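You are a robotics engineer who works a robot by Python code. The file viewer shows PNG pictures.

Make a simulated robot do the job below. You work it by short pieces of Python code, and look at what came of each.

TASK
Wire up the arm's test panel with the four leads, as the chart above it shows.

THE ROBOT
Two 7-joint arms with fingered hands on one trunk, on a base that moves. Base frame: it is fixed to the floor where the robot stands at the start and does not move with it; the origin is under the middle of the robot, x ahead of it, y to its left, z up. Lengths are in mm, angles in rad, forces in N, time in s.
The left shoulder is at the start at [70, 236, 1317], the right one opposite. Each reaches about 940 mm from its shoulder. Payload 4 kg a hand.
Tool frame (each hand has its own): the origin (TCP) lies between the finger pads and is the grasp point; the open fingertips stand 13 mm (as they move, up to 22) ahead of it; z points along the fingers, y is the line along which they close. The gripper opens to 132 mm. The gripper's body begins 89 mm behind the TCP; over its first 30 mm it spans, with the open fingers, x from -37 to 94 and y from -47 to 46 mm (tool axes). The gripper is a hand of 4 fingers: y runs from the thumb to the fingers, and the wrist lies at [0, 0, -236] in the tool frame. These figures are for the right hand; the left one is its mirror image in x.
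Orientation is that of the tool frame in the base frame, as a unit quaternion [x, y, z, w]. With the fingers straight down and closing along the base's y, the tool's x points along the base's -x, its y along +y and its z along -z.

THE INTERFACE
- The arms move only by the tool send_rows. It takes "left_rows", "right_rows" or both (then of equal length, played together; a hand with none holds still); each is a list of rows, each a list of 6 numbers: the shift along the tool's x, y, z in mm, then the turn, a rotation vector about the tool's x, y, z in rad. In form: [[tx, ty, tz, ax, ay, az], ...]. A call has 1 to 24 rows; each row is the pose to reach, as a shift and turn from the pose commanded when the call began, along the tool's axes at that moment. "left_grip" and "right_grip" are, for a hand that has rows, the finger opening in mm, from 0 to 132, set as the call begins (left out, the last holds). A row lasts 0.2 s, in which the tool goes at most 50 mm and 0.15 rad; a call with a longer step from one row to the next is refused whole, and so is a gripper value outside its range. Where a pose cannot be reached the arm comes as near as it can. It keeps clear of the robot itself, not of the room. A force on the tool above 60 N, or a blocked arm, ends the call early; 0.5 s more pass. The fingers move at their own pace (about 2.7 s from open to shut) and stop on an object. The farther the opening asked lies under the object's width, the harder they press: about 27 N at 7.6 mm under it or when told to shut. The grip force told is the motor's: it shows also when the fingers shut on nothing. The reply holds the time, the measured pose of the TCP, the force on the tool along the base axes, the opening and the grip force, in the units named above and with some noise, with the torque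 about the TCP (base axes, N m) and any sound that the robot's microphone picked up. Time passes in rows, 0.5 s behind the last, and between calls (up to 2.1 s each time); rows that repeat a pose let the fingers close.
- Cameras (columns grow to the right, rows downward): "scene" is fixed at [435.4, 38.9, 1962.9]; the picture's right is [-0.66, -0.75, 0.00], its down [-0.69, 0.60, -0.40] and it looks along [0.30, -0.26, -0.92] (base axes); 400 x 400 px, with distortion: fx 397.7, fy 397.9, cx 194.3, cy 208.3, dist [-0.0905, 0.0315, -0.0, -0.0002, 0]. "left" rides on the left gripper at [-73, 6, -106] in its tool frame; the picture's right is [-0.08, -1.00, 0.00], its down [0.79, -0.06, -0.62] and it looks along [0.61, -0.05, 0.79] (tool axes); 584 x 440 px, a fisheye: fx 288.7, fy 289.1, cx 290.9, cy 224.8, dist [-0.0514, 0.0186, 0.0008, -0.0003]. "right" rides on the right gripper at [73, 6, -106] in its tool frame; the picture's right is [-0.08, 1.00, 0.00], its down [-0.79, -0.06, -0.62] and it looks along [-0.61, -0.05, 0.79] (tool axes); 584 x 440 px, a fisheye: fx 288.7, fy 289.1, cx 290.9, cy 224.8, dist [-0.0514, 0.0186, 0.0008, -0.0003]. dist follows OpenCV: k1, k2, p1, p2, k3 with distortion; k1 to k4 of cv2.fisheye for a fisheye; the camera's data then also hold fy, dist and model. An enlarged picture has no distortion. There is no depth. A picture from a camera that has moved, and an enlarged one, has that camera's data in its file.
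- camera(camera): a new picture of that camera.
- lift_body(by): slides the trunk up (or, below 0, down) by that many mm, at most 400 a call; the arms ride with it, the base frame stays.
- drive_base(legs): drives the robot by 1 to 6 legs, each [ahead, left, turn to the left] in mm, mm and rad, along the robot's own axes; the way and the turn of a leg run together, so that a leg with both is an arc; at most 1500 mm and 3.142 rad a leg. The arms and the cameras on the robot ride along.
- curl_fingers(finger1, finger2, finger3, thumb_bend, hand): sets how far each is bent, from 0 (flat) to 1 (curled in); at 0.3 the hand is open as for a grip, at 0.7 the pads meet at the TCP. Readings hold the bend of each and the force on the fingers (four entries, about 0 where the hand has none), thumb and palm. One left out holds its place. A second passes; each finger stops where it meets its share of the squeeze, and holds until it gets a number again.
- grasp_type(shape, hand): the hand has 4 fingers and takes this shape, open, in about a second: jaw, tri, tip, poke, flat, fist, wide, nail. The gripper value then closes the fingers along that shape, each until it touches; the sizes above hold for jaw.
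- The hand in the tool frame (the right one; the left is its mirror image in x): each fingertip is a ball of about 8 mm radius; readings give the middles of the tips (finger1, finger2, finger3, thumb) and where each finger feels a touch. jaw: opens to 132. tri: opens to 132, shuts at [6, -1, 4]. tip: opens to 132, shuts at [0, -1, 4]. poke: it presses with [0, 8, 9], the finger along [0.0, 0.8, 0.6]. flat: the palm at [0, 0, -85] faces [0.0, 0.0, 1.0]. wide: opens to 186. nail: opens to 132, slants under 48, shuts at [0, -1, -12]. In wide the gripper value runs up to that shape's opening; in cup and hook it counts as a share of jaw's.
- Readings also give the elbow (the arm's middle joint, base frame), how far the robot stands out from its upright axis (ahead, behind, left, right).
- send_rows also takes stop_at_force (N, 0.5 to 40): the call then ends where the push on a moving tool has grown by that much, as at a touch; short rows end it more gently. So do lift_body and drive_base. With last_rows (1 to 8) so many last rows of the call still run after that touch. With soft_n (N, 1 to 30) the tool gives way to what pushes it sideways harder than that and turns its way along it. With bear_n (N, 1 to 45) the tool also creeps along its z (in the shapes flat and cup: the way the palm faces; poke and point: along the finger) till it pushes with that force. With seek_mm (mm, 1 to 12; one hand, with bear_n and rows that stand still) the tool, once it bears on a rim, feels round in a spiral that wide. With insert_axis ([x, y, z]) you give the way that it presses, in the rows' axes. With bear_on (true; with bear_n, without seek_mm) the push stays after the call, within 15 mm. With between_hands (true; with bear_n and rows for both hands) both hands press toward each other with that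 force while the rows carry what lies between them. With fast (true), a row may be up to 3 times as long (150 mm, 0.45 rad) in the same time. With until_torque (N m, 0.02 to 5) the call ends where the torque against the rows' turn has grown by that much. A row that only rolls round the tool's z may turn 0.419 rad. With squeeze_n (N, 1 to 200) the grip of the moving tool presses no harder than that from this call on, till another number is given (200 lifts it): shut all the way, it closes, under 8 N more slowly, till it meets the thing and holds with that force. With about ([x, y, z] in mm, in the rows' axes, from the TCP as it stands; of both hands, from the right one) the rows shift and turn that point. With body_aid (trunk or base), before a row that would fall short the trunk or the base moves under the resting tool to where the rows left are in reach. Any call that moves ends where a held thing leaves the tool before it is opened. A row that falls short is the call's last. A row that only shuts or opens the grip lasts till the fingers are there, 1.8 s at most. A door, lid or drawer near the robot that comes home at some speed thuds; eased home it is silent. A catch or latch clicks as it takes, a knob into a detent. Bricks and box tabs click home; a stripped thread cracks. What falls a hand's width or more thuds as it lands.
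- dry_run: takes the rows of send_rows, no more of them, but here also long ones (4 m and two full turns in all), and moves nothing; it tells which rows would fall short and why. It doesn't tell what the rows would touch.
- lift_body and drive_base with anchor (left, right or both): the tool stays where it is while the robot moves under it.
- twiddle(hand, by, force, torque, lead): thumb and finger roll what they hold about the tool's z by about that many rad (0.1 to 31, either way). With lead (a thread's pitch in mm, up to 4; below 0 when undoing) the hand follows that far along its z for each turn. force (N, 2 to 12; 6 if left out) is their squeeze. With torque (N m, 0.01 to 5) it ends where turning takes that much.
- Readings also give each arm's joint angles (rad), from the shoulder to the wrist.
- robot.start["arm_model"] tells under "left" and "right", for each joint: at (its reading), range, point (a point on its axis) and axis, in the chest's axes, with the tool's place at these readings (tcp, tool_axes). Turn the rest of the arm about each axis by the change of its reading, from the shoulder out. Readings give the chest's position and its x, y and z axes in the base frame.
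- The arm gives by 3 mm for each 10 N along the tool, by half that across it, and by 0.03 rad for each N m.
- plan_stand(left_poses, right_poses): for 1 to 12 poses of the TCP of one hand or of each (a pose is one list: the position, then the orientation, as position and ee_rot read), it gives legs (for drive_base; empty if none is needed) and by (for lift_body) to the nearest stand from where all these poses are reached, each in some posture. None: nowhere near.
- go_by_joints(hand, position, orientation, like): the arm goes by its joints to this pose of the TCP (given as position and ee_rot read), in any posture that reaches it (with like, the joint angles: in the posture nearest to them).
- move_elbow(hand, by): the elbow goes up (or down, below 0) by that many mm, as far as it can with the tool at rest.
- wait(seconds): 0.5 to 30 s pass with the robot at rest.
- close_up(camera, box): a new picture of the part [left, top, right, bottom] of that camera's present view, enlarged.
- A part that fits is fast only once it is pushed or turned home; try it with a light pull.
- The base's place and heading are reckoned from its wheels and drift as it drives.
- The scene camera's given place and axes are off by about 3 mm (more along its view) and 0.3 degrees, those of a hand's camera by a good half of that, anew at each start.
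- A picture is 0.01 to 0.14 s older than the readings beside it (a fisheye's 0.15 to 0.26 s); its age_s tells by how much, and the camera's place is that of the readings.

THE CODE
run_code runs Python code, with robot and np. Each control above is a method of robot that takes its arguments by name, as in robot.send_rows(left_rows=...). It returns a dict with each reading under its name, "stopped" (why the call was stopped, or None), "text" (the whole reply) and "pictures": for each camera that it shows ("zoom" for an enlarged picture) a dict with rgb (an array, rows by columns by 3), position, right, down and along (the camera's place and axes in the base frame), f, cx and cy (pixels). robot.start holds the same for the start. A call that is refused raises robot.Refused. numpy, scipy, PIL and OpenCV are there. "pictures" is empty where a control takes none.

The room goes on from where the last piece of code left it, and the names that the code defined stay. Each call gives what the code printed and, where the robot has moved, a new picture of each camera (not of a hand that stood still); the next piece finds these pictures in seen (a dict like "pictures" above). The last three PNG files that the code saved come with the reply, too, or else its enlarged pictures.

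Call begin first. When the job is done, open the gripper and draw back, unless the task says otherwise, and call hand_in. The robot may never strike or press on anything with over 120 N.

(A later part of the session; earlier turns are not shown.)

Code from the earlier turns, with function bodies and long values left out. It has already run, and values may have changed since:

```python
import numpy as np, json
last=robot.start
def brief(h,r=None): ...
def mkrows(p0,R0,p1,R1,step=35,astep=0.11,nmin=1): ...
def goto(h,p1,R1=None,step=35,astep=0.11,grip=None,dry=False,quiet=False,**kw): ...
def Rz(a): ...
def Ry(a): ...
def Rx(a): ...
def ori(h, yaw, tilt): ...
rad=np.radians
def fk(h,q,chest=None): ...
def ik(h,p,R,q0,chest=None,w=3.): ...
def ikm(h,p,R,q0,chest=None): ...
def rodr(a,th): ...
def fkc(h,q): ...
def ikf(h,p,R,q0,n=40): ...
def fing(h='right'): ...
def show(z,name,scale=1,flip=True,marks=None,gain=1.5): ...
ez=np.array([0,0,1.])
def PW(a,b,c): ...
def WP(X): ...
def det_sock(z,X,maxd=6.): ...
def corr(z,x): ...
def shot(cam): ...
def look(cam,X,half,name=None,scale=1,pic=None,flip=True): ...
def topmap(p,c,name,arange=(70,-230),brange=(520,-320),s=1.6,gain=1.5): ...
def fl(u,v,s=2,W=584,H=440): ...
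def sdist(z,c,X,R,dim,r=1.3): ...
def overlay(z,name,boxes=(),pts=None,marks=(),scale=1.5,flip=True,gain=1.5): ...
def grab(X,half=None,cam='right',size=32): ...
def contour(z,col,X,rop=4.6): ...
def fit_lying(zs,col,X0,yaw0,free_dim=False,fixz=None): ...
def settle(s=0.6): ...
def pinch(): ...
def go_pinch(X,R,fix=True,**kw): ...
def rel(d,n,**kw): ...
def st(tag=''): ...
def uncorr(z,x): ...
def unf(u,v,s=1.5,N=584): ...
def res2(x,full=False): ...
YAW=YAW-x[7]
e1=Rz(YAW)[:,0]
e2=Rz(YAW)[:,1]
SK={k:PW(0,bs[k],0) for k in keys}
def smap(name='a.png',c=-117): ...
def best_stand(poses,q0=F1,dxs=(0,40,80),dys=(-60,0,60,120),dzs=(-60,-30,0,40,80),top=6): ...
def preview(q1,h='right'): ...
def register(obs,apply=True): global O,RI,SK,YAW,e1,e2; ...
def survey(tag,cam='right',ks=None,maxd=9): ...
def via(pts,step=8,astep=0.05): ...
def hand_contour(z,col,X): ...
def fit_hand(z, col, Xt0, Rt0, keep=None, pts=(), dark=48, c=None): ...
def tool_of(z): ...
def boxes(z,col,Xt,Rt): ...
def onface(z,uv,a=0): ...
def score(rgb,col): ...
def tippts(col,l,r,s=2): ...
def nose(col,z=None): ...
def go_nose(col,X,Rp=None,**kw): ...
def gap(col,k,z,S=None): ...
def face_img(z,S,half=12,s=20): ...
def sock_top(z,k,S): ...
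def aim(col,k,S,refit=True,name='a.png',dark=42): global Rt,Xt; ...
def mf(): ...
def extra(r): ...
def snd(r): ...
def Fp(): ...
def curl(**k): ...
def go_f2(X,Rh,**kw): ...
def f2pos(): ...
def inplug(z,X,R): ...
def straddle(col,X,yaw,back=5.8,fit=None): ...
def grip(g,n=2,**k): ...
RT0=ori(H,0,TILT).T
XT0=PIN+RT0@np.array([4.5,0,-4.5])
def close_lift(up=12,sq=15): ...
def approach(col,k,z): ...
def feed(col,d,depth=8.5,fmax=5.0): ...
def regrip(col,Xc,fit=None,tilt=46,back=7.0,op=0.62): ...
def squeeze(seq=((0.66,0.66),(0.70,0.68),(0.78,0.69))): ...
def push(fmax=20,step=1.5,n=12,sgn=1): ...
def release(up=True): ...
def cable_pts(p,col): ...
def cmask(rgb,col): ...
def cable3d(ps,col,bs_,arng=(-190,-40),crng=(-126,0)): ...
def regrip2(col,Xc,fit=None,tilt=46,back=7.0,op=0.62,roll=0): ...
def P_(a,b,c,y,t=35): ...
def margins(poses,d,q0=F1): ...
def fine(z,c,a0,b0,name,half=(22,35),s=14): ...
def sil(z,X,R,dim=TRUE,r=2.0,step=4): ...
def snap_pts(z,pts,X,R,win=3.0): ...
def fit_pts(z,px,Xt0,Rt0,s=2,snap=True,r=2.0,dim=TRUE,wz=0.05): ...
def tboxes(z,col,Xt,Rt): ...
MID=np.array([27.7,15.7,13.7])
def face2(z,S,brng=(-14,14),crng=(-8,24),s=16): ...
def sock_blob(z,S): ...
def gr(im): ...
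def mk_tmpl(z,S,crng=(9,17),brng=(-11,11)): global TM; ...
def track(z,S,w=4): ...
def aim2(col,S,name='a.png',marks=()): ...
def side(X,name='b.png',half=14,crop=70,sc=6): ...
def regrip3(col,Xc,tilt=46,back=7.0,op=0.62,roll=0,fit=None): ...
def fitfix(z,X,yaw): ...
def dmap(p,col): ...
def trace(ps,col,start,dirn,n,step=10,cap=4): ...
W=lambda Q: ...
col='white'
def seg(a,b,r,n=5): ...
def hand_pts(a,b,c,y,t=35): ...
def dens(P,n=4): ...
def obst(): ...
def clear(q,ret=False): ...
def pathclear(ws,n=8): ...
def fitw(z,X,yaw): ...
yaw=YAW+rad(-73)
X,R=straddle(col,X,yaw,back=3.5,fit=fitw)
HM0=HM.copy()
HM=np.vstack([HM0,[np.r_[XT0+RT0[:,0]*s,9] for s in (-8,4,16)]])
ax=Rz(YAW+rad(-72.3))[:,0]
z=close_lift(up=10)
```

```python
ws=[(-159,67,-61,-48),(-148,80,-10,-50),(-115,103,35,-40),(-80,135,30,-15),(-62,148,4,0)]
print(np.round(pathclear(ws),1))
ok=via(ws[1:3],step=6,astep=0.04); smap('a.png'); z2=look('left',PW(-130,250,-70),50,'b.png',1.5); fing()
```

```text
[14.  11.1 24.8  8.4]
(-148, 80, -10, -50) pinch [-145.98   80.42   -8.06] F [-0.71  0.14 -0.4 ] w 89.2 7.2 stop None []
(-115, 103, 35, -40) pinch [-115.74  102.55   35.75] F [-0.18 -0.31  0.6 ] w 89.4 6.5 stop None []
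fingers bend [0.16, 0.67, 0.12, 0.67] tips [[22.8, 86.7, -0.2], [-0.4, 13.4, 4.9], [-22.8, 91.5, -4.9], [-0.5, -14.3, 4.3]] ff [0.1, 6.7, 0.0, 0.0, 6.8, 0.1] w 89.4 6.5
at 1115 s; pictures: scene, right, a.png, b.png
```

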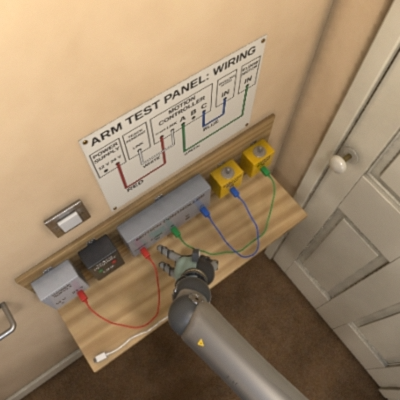

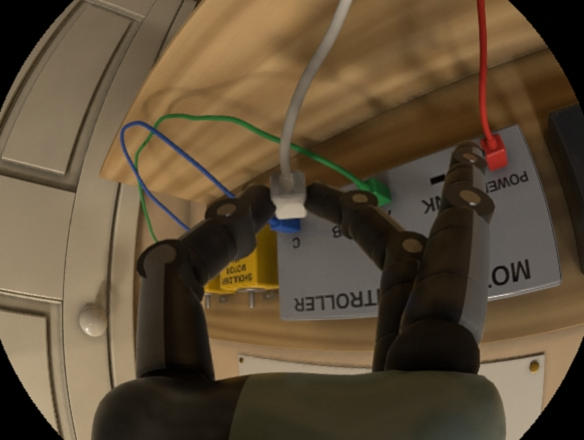

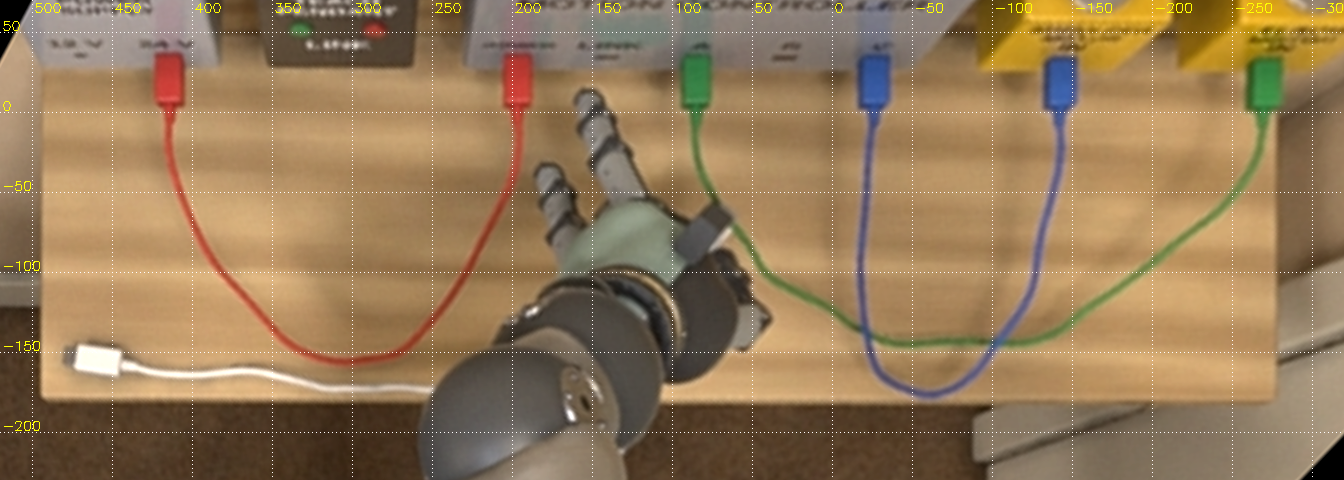

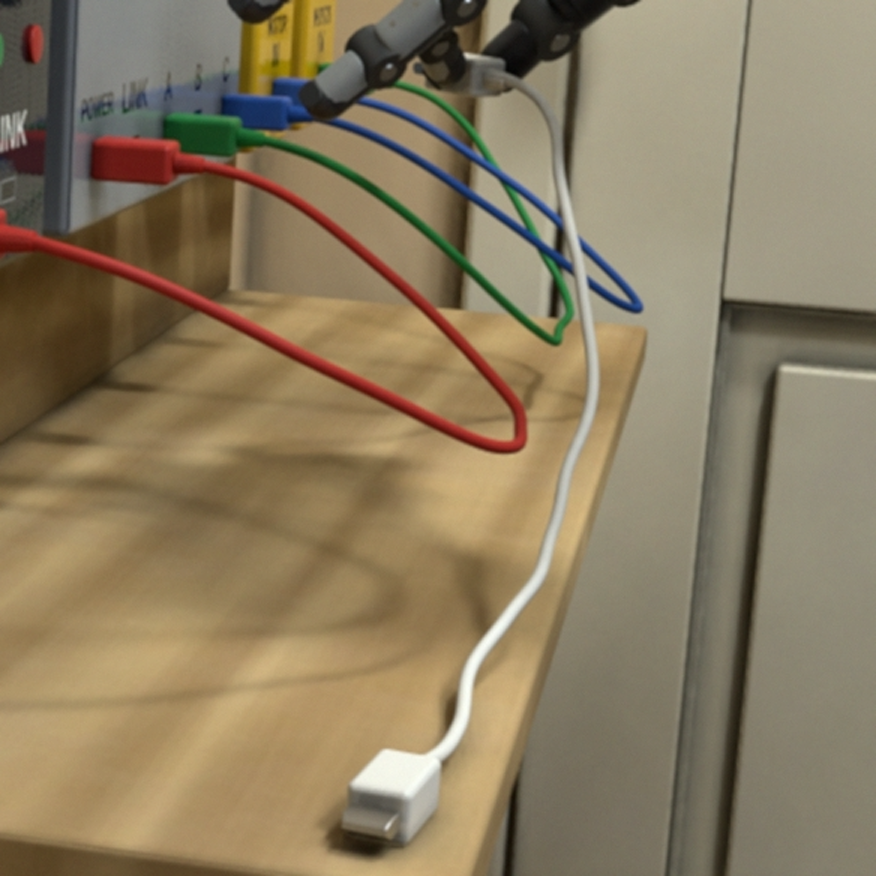

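```python
ok=via([(-82,135,30,-15),(-66,147,8,0)],step=6,astep=0.04); k='LINK'
for i in range(2): curl(finger1=0,finger3=0); fing()
z=grab(pinch()+15*e1,size=26); show(z,'a.png',2,gain=1.6)
z2=look('left',PW(-110,250,-50),50,'b.png',1.5); smap('c.png');
```

```text
(-82, 135, 30, -15) pinch [-80.77 134.73  29.85] F [ 0.45 -0.67  0.1 ] w 89.4 6.9 stop None []
(-66, 147, 8, 0) pinch [-65.7  147.06   6.74] F [-1.   -0.08  0.1 ] w 89.4 7.1 stop None []
fingers bend [0.12, 0.67, 0.01, 0.67] tips [[23.1, 91.4, -2.3], [-0.4, 13.4, 4.9], [-22.7, 102.9, -12.9], [-0.5, -14.3, 4.3]] ff [0.0, 6.9, 0.0, 0.0, 6.8, 0.0] w 94.2 6.9
fingers bend [0.08, 0.67, 0.0, 0.67] tips [[23.0, 95.4, -6.6], [-0.4, 13.4, 4.9], [-22.7, 102.9, -12.9], [-0.5, -14.3, 4.3]] ff [0.0, 6.8, 0.0, 0.0, 6.8, 0.1] w 98.9 7.1
at 1122 s; pictures: scene, right, a.png, b.png, c.png
```

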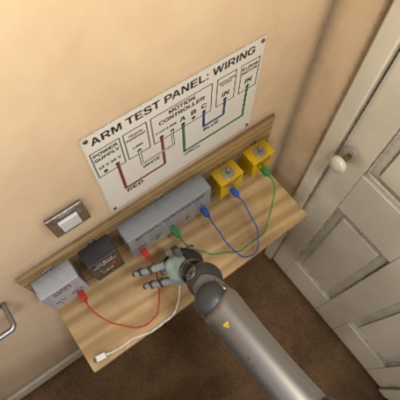

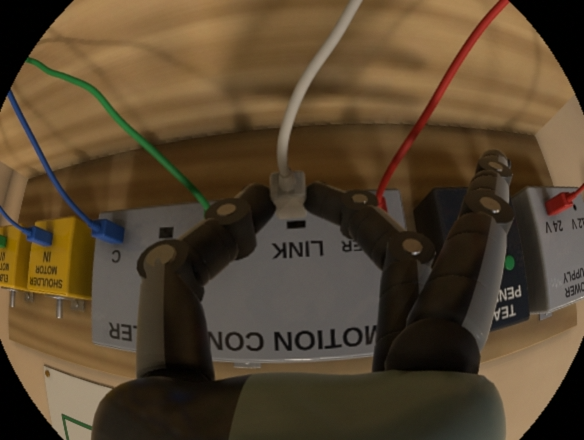

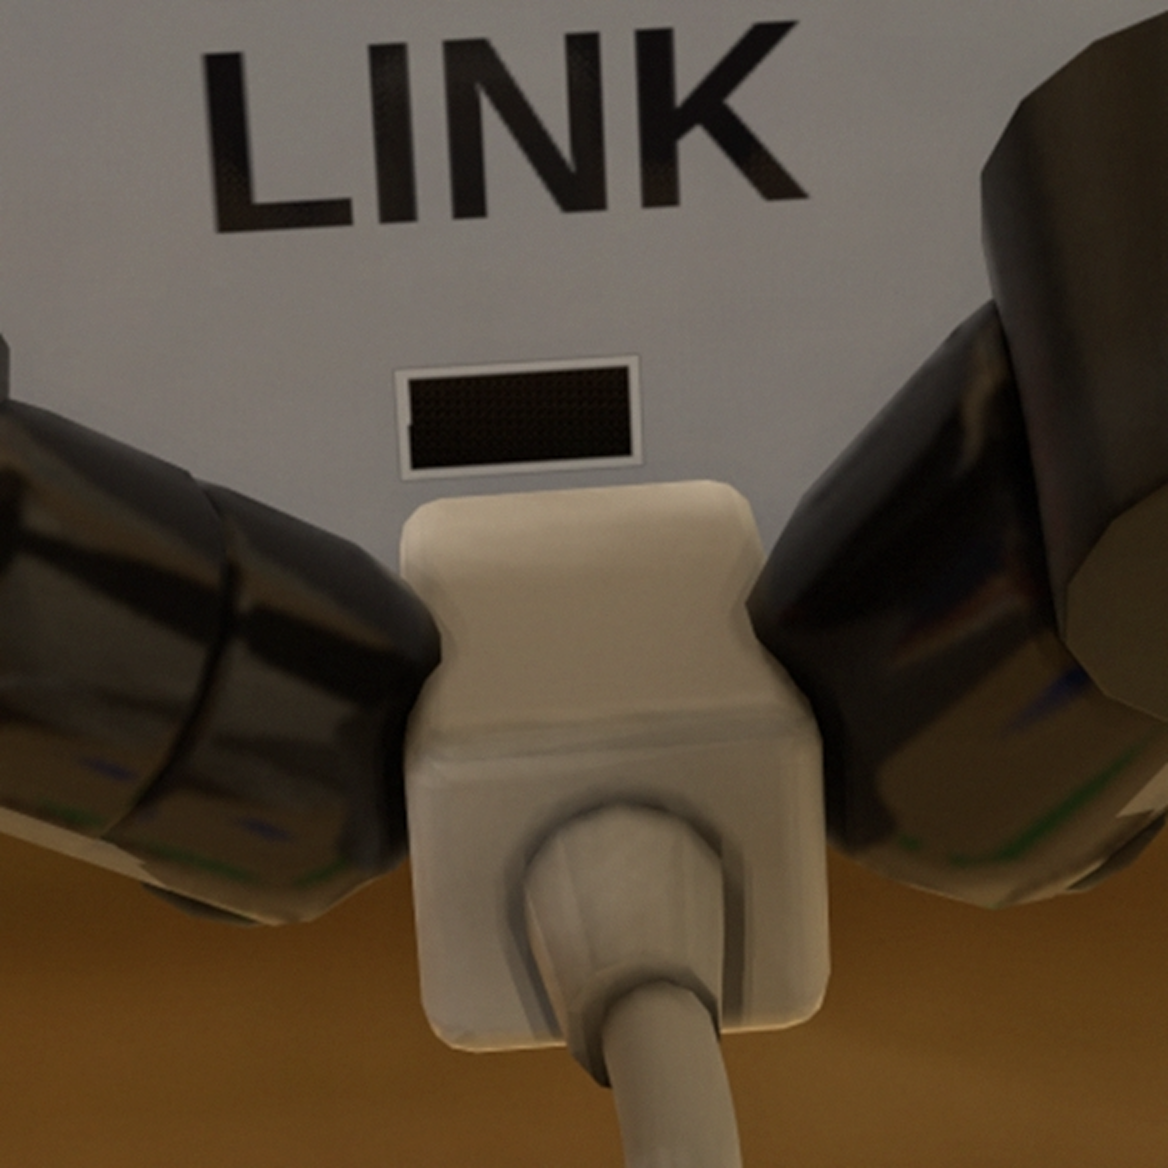

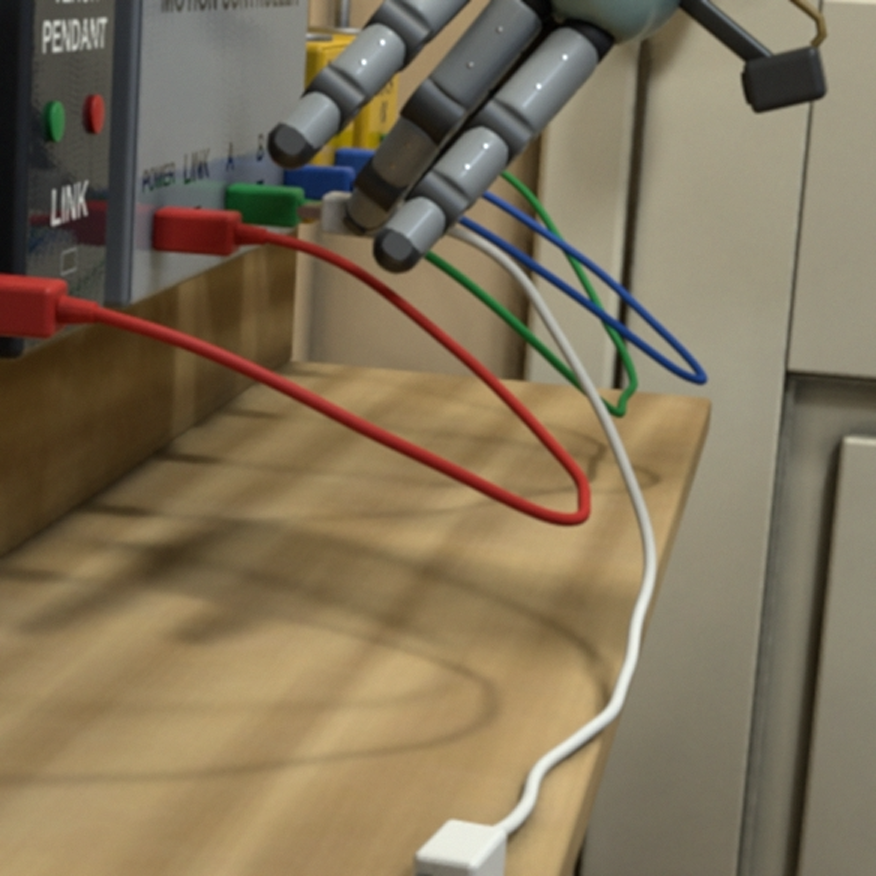

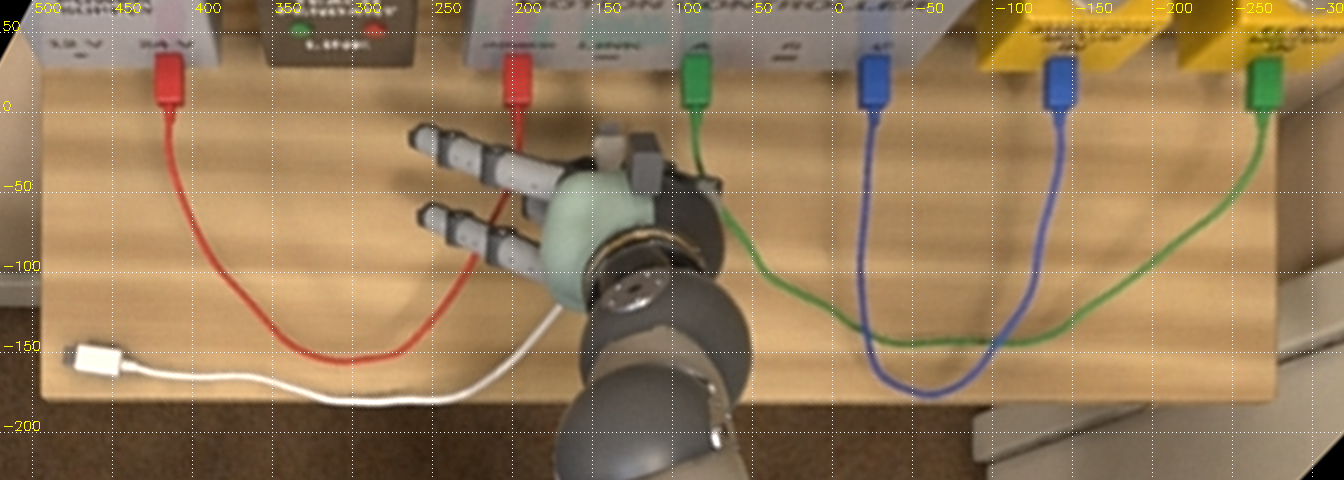

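```python
px=[(450,497),(570,487),(700,480),(400,548),(401,570),(752,515),(762,550),(412,900),(420,990),(480,1051),(550,1046),(740,1031),(780,1028),(829,880),(830,955)]
Xt,Rt,c=fit_pts(z,px,XT0,RT0,r=1.7,dim=MID); overlay(z,'c.png',boxes(z,col,Xt,Rt),c,scale=2,gain=1.6)
rel(-3*ez,3)
z=grab(pinch()+22*e1+8*ez,size=27); S_=sock_blob(z,SK[k]); mk_tmpl(z,S_)
MKW=[(6.6,2.8),(-6.6,2.8)]
go_nose(col,S_-18*e1,step=6); z,S_,d=aim2(col,S_,marks=MKW); fing()
rel((-9-d[0])*e1-d[1]*e2+(0.3-d[2])*ez,6); z,S_,d=aim2(col,S_,marks=MKW); fing(); st()
z2=look('left',SK[k]-20*e1,12,'b.png',1.5)
```

```text
pinch in plug [-0.85 -0.06  4.04] rpy vs nominal [-0.65 -0.64 -0.52] res [ 0.01  0.01  0.02 -0.11 -0.08 -0.28 -0.04  0.06  0.06  0.    0.01  0.   -0.02  0.08  0.04]
blob [ -0.   146.86   0.06] size 13.375 5.6875 area 74.08203125
socket [ -0.   148.86  -0.88] ncc 0.99 nose-socket [-17.78  -1.53   1.49] rpy [ 0.08 -0.14  0.03]
fingers bend [0.06, 0.67, 0.0, 0.67] tips [[22.4, 97.7, -7.9], [-0.4, 13.4, 4.9], [-22.7, 102.9, -12.9], [-0.5, -14.3, 4.3]] ff [0.0, 6.9, 0.1, 0.0, 6.8, 0.0] w 100.6 6.4
socket [ -0.   146.36  -0.19] ncc 0.95 nose-socket [-8.79 -0.08 -0.03] rpy [ 0.2  -0.32  0.01]
fingers bend [0.06, 0.67, 0.0, 0.67] tips [[22.4, 97.7, -7.9], [-0.4, 13.4, 4.9], [-22.7, 102.9, -12.9], [-0.5, -14.3, 4.3]] ff [0.0, 6.8, 0.0, 0.0, 6.7, 0.0] w 100.6 6.8
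 pinch [-32.21 147.19   1.82] F [-1.46 -0.62 -0.3 ] w 100.6 6.8 stop None []
at 1129 s; pictures: scene, right, c.png, a.png, b.png
```

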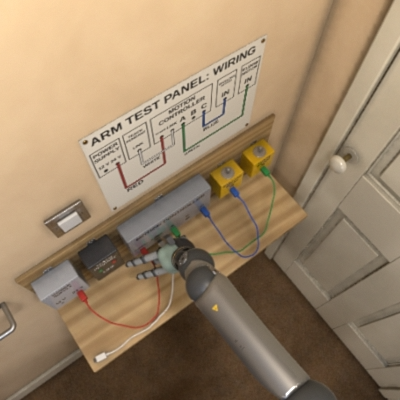

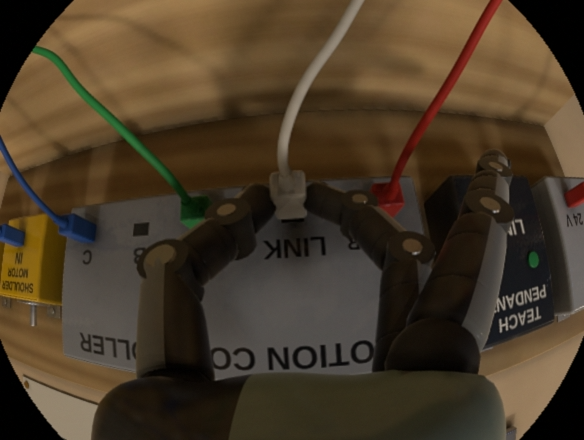

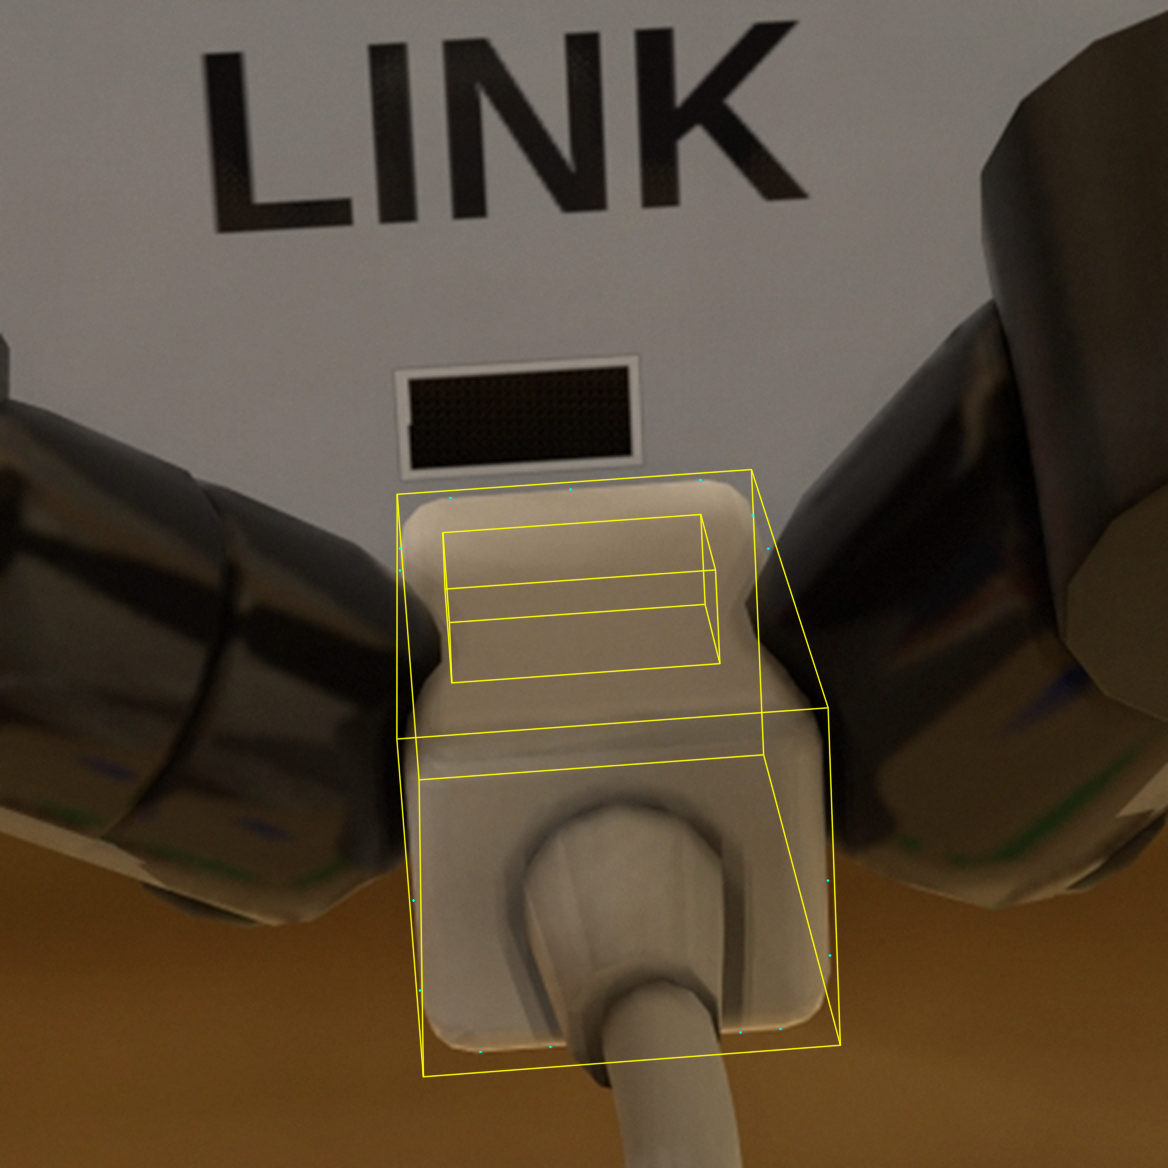

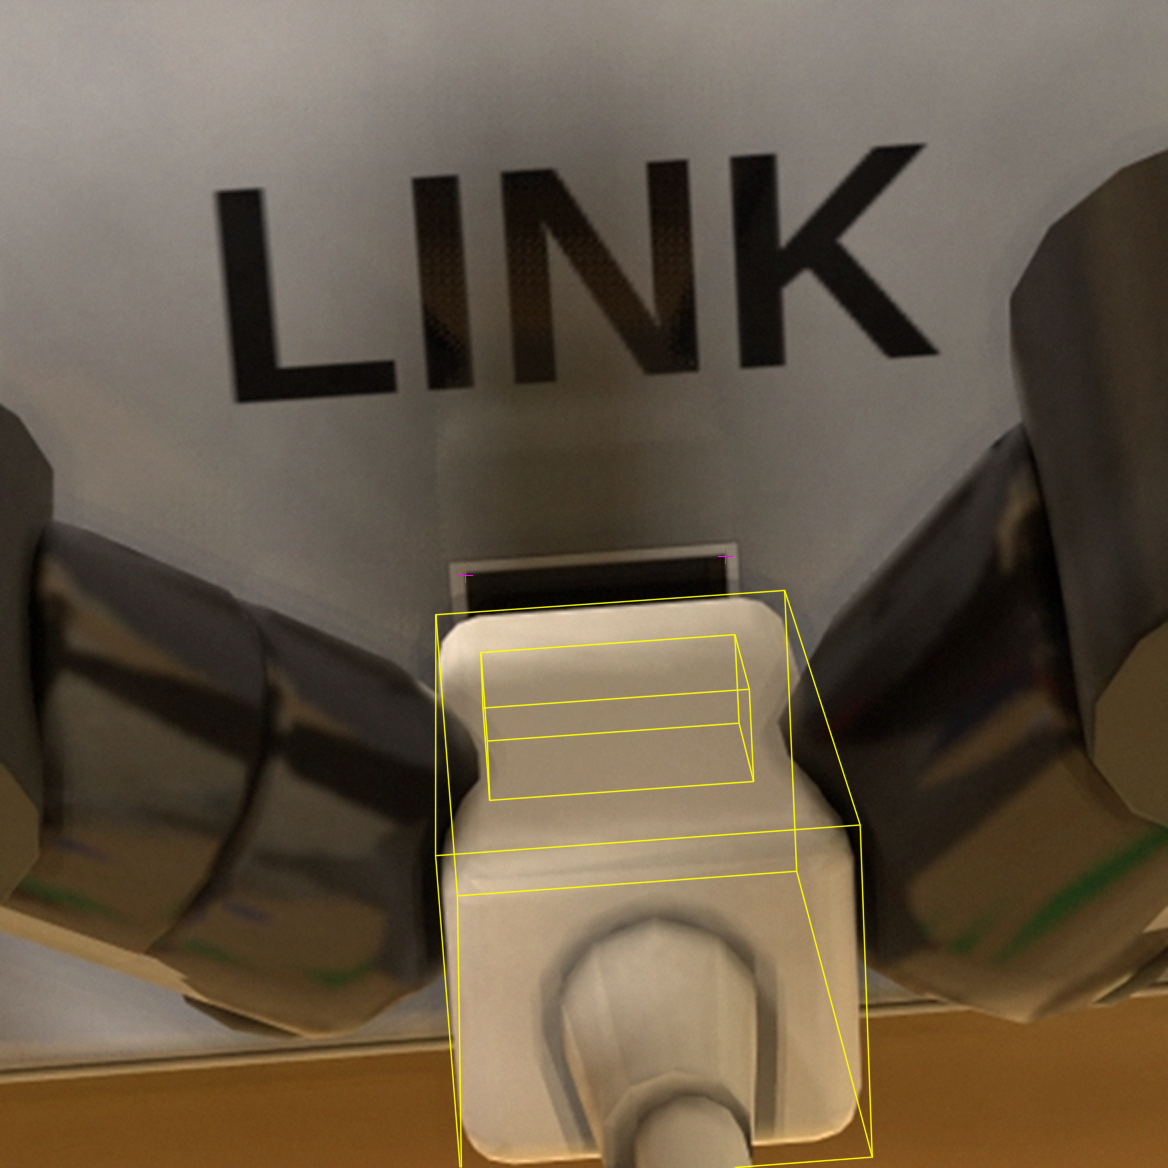

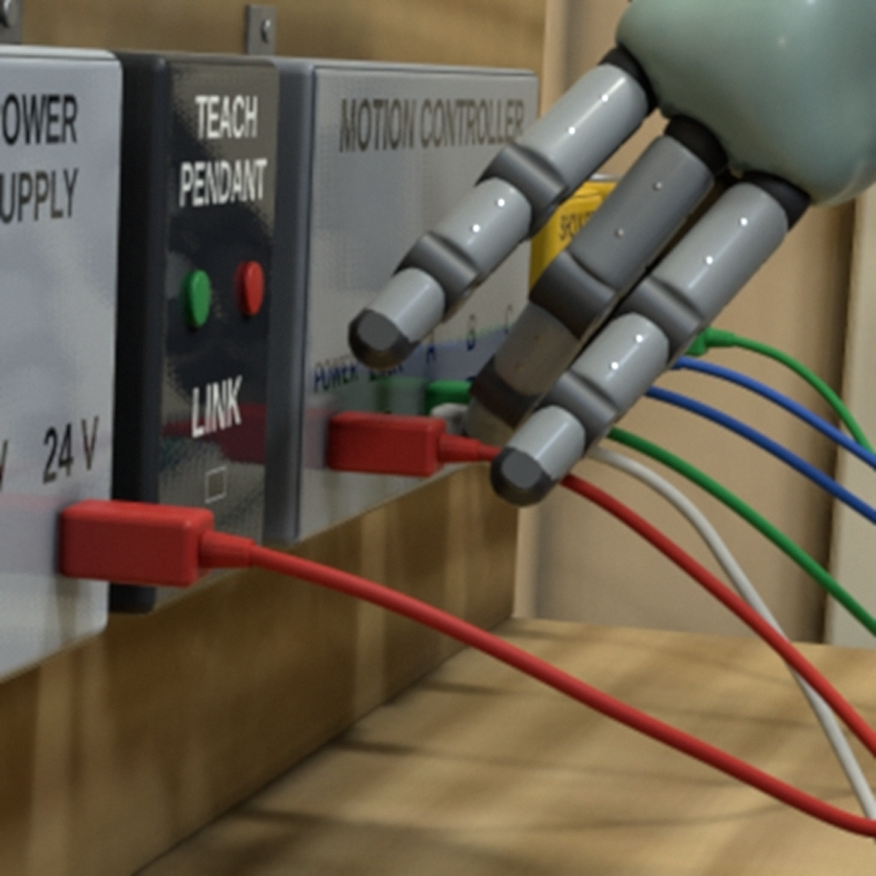

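```python
z2=side(SK[k]-12*e1+3*ez,crop=50,sc=9)
zs=look('scene',SK[k]-15*e1,20,'a.png',2); print(zs['f'])
```

```text
px per mm along -a, b, c [array([21.5,  1.6]), array([-5.4,  2.1]), array([  1. , -22.2])]
3957.9
at 1129 s; pictures: b.png, a.png
```

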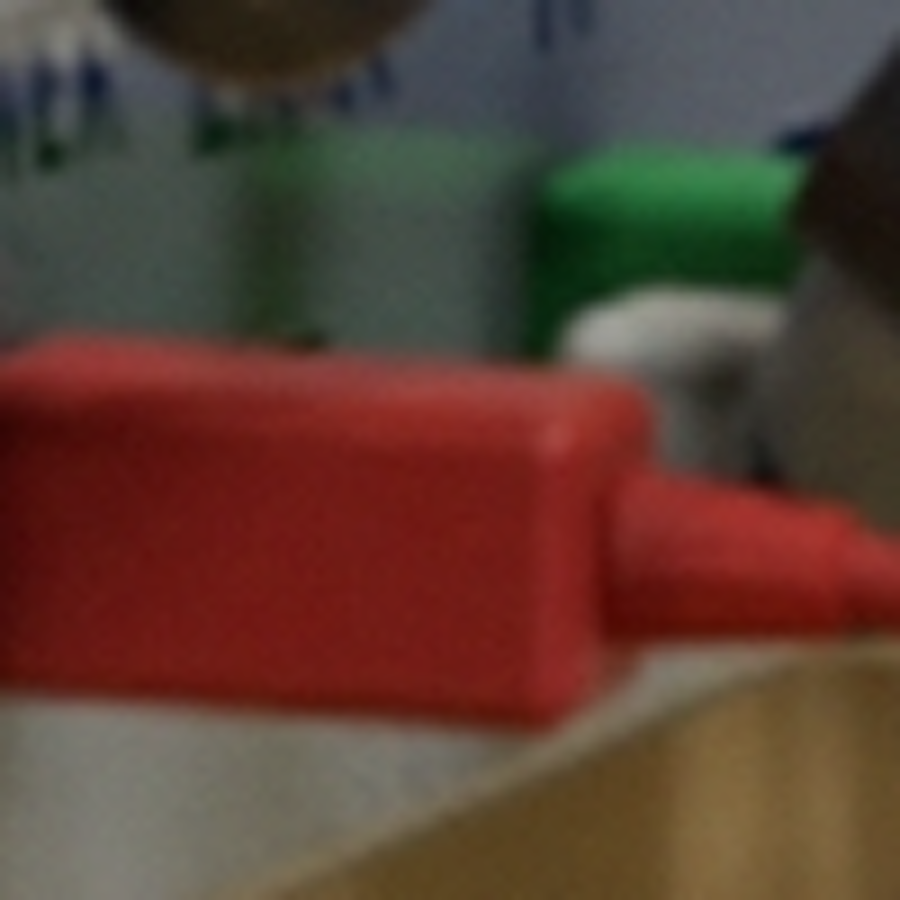

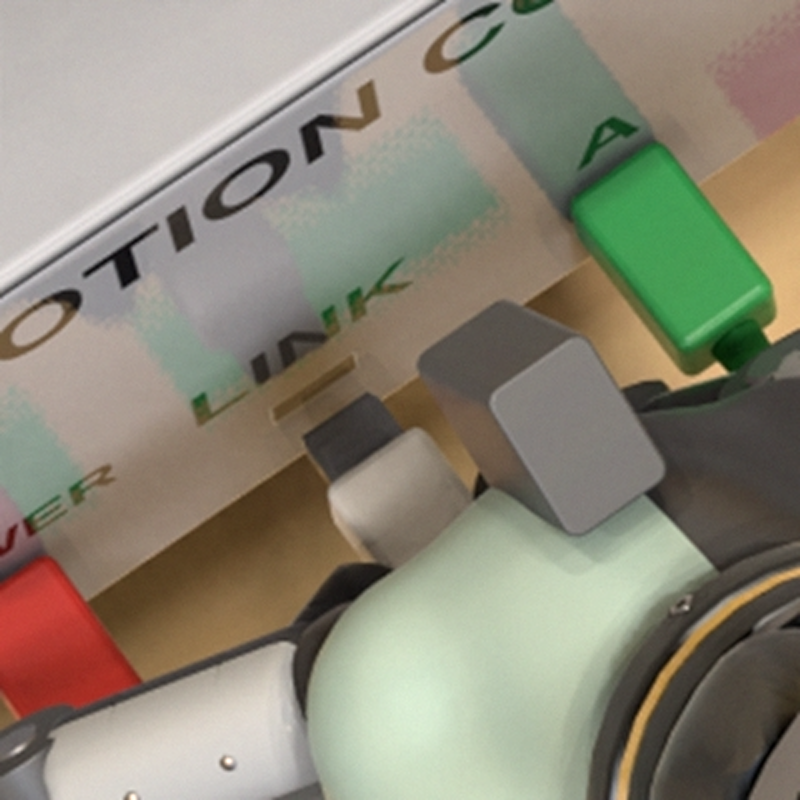

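```python
rel(2.5*e1-d[1]*e2+(1.2-d[2])*ez,5); z,S_,d=aim2(col,S_,marks=MKW); fing()
for i in range(2):
    if abs(d[1])<0.35 and abs(d[2]-1.15)<0.4: break
    rel(-d[1]*e2+(1.15-d[2])*ez,3); z,S_,d=aim2(col,S_,marks=MKW)
z2=side(SK[k]-12*e1+3*ez,crop=50,sc=9)
zs=look('scene',SK[k]-15*e1,14,'c.png',2)
```

```text
socket [ -0.   147.48   0.12] ncc 0.94 nose-socket [-6.21 -0.11  1.02] rpy [ 0.2  -0.19 -0.08]
fingers bend [0.06, 0.67, 0.0, 0.67] tips [[22.4, 97.7, -7.9], [-0.4, 13.4, 4.9], [-22.7, 102.9, -12.9], [-0.5, -14.3, 4.3]] ff [0.0, 7.0, 0.1, 0.1, 6.8, 0.1] w 100.6 7.2
px per mm along -a, b, c [array([21.5,  1.6]), array([-5.4,  2.1]), array([  1. , -22.2])]
at 1131 s; pictures: scene, a.png, b.png, c.png
```

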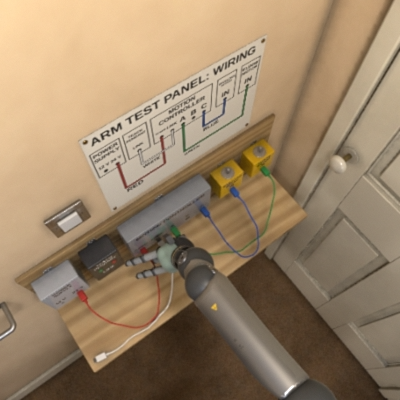

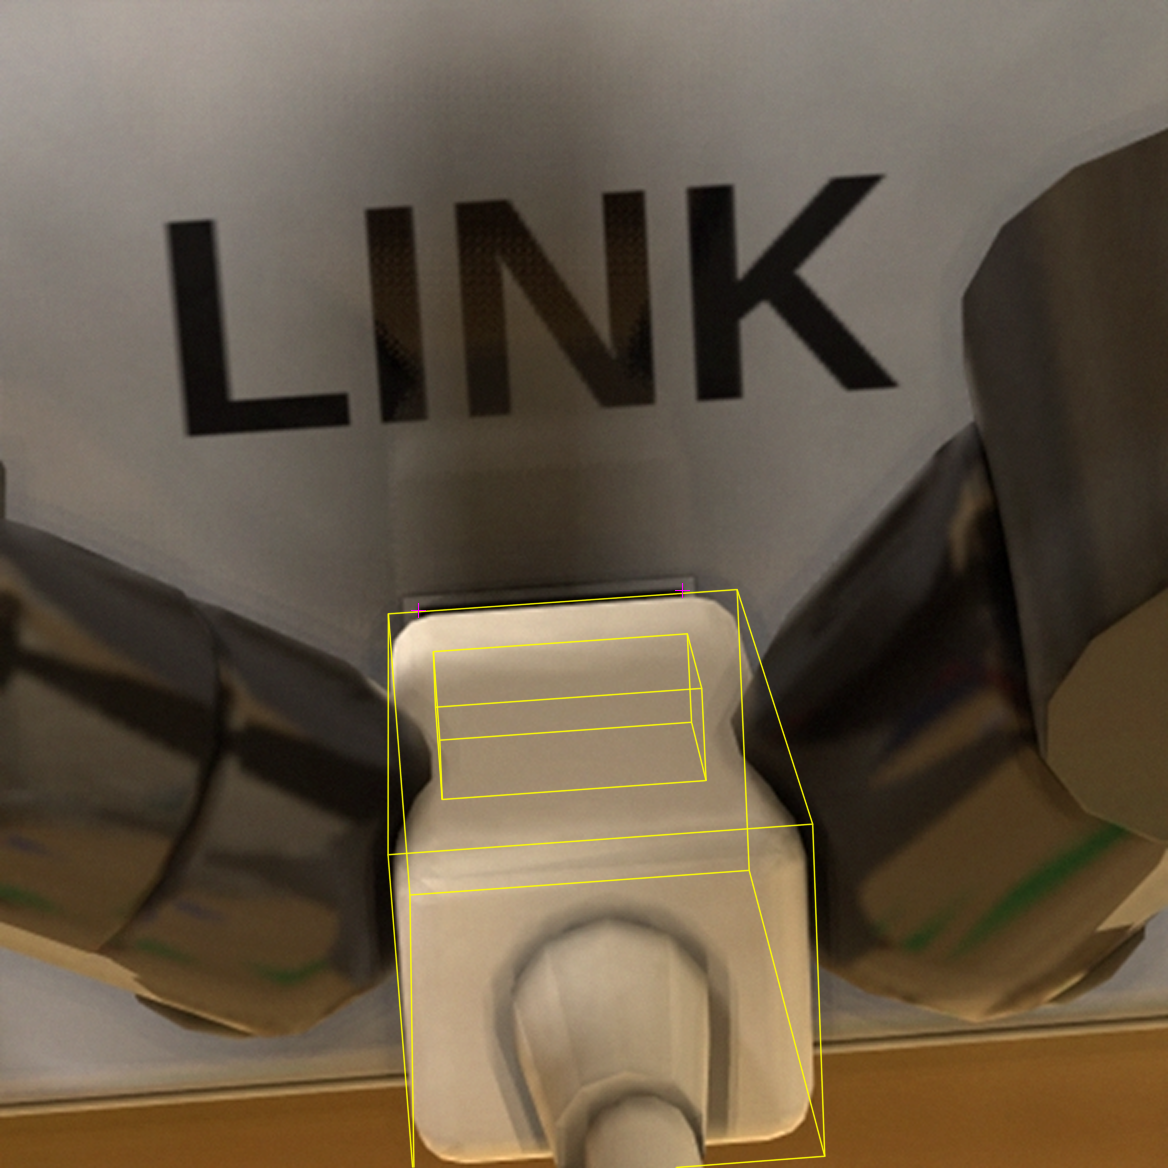

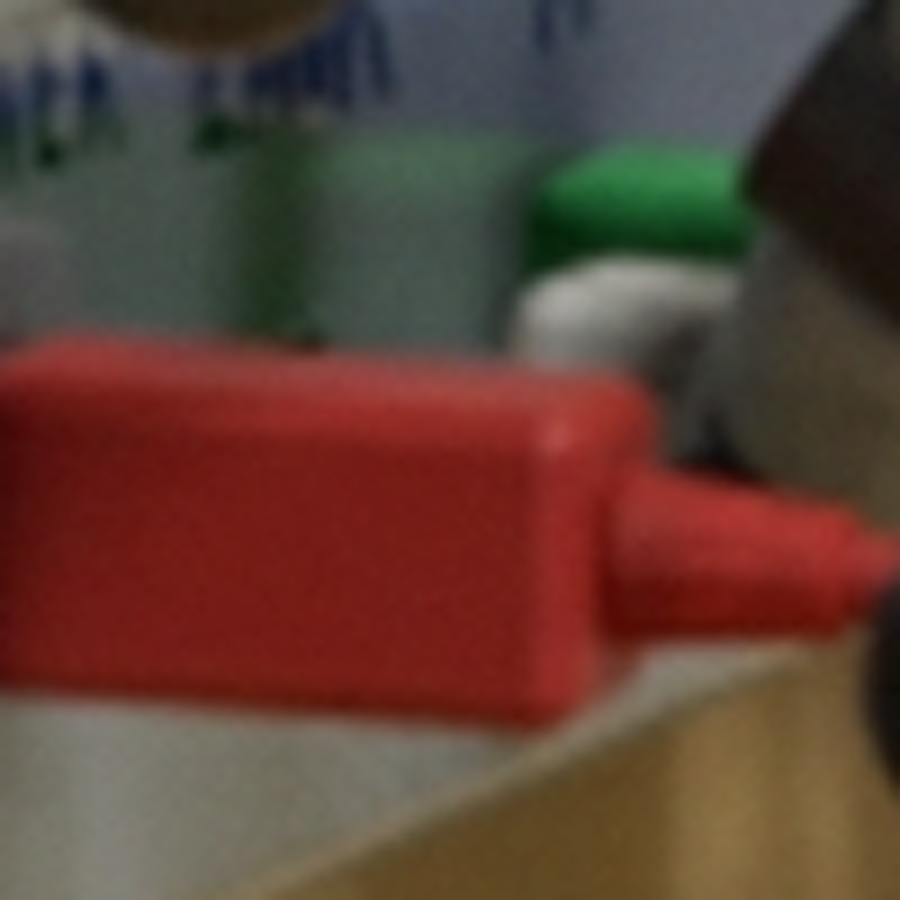

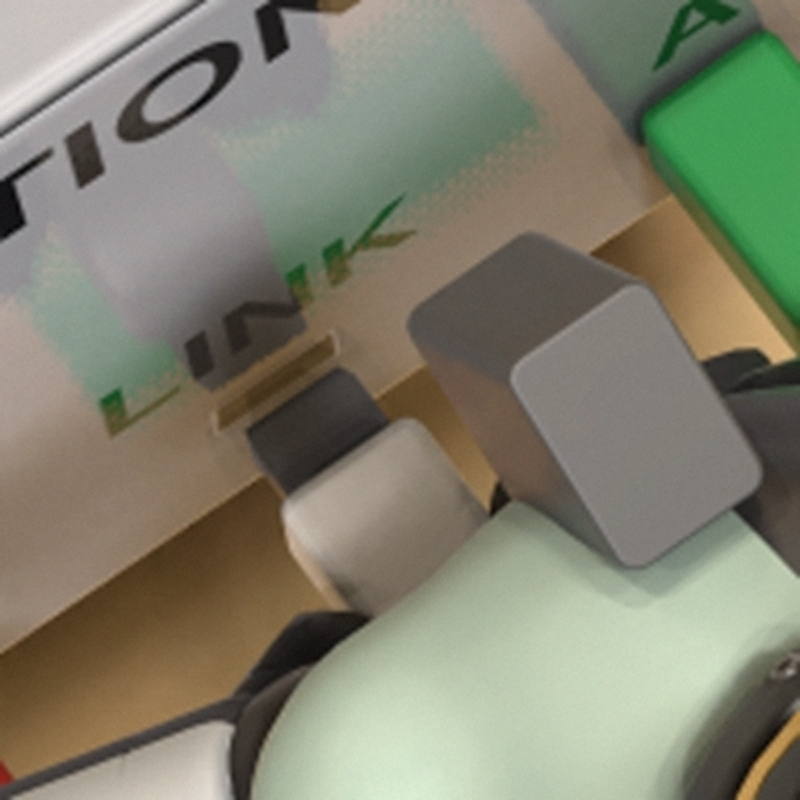

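```python
p0=WP(pinch())
r=rel(6.5*e1+0.1*e2,12,stop_at_force=4); settle(); print(WP(pinch()),Fp(),last['right_finger forces'])
for i in range(6):
    F=Fp(); ff=last['right_finger forces']
    if -F[0]>6.0 or ff[2]>0.5 or ff[0]>0.5 or WP(pinch())[0]-p0[0]>9.5: break
    rel(1.2*e1+np.clip(0.3*F[1],-.7,.7)*e2-0.15*ez,3); settle(); print(WP(pinch()),Fp(),last['right_finger forces'])
z=grab(pinch()+14*e1,size=26); overlay(z,'a.png',boxes(z,col,Xt,Rt),scale=1.5)
z2=side(SK[k]-12*e1+3*ez,crop=50,sc=9)
zs=look('scene',SK[k]-15*e1,14,'c.png',2)
```

```text
[-23.57 146.87   4.71] [-3.84  0.28  0.32] [0.0, 7.6, 0.0, 0.0, 7.3, 0.0]
[-23.3  147.2    4.21] [-4.9  -0.41  0.62] [0.1, 7.5, 0.0, 0.0, 7.8, 0.0]
[-24.16 147.93   3.31] [-6.25  0.09  0.68] [0.0, 7.7, 0.1, 0.0, 7.7, 0.0]
px per mm along -a, b, c [array([21.5,  1.6]), array([-5.4,  2.1]), array([  1. , -22.2])]
at 1138 s; pictures: scene, right, a.png, b.png, c.png
```

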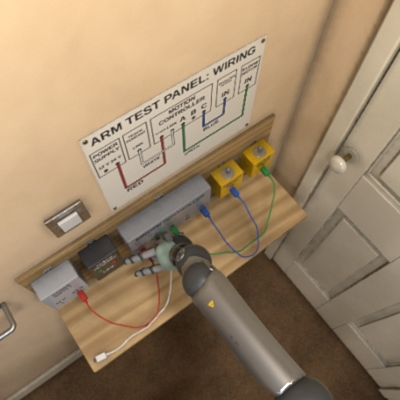

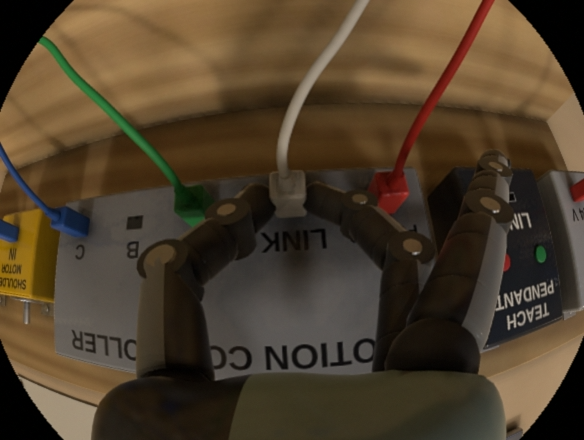

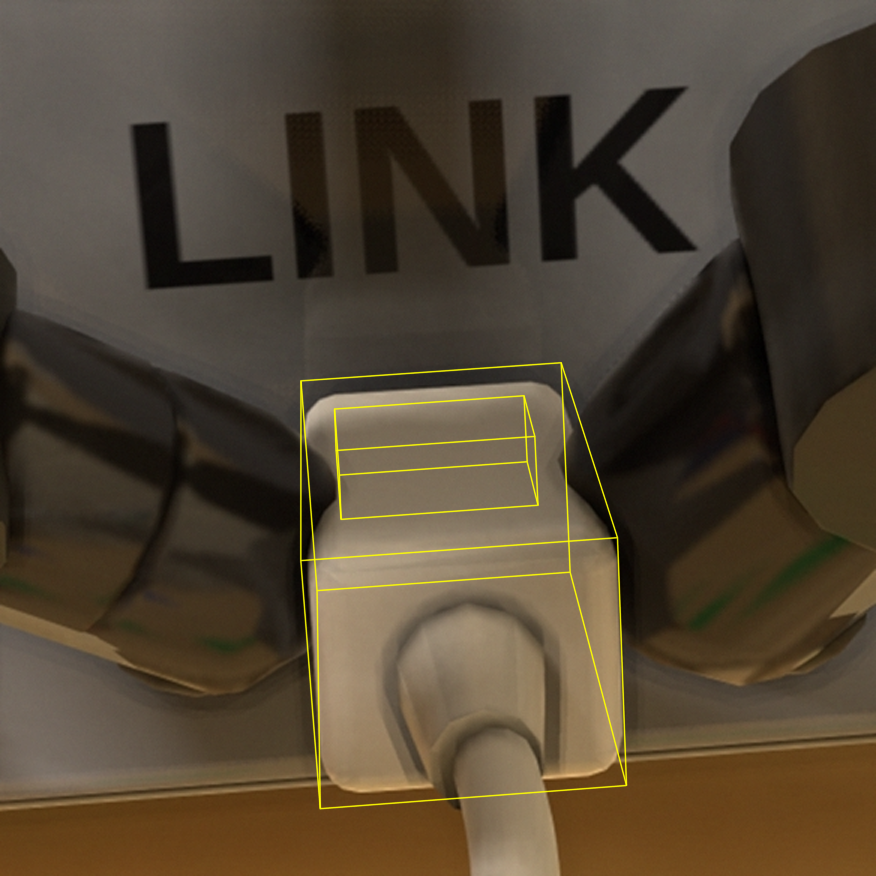

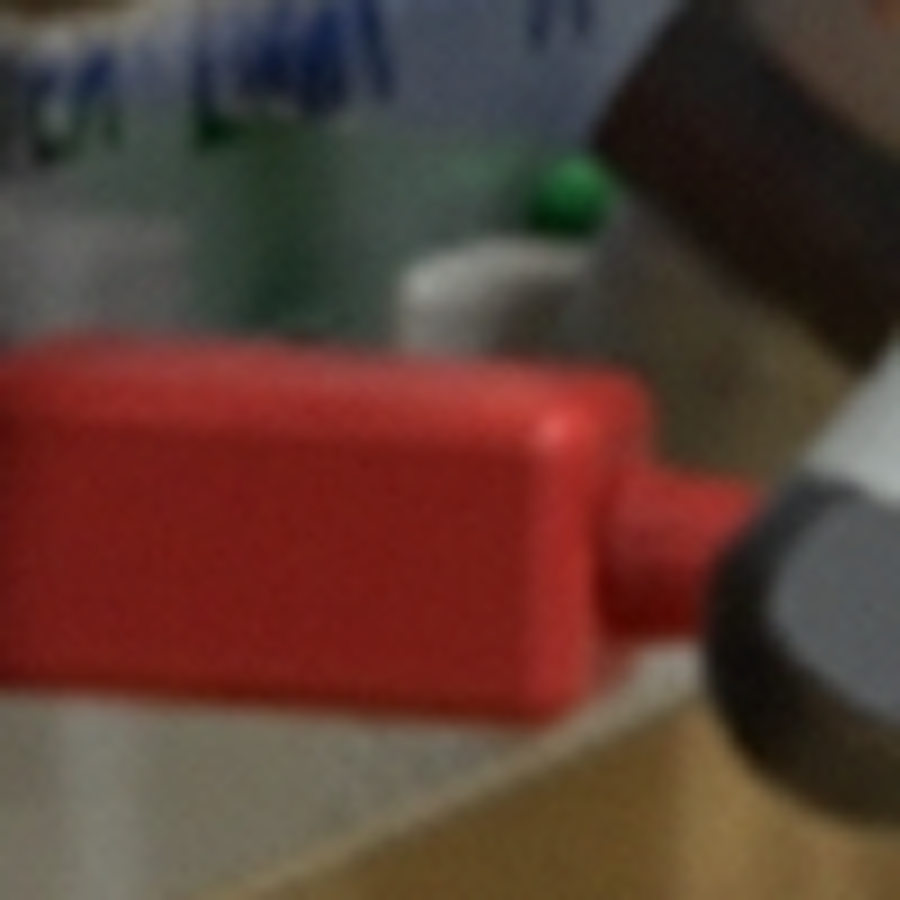

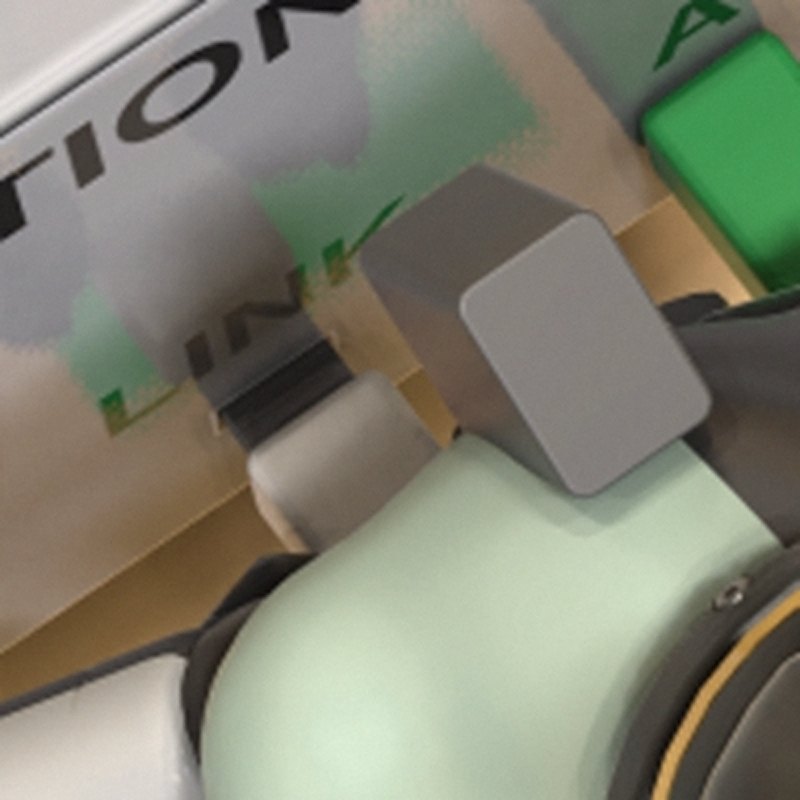

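```python
for i in range(3):
    rel(1.2*e1-0.3*ez,3); settle(); print(WP(pinch()),Fp(),last['right_finger forces'])
    if last['right_finger forces'][2]>0.5: break
z=grab(pinch()+14*e1,size=26); overlay(z,'a.png',boxes(z,col,Xt,Rt),scale=1.5)
z2=side(SK[k]-12*e1+3*ez,crop=50,sc=9)
zs=look('scene',SK[k]-15*e1,14,'c.png',2)
```

```text
[-22.57 148.06   4.51] [-5.47  0.61  0.73] [0.0, 7.4, 0.0, 0.0, 7.2, 0.1]
[-22.07 146.78   4.01] [-7.08  0.51  0.71] [0.0, 8.0, 0.1, 0.0, 7.3, 0.1]
[-20.55 146.61   3.91] [-7.46  0.7   0.93] [0.1, 8.2, 0.0, 0.0, 7.4, 0.0]
px per mm along -a, b, c [array([21.5,  1.6]), array([-5.4,  2.1]), array([  1. , -22.2])]
at 1142 s; pictures: scene, right, a.png, b.png, c.png
```

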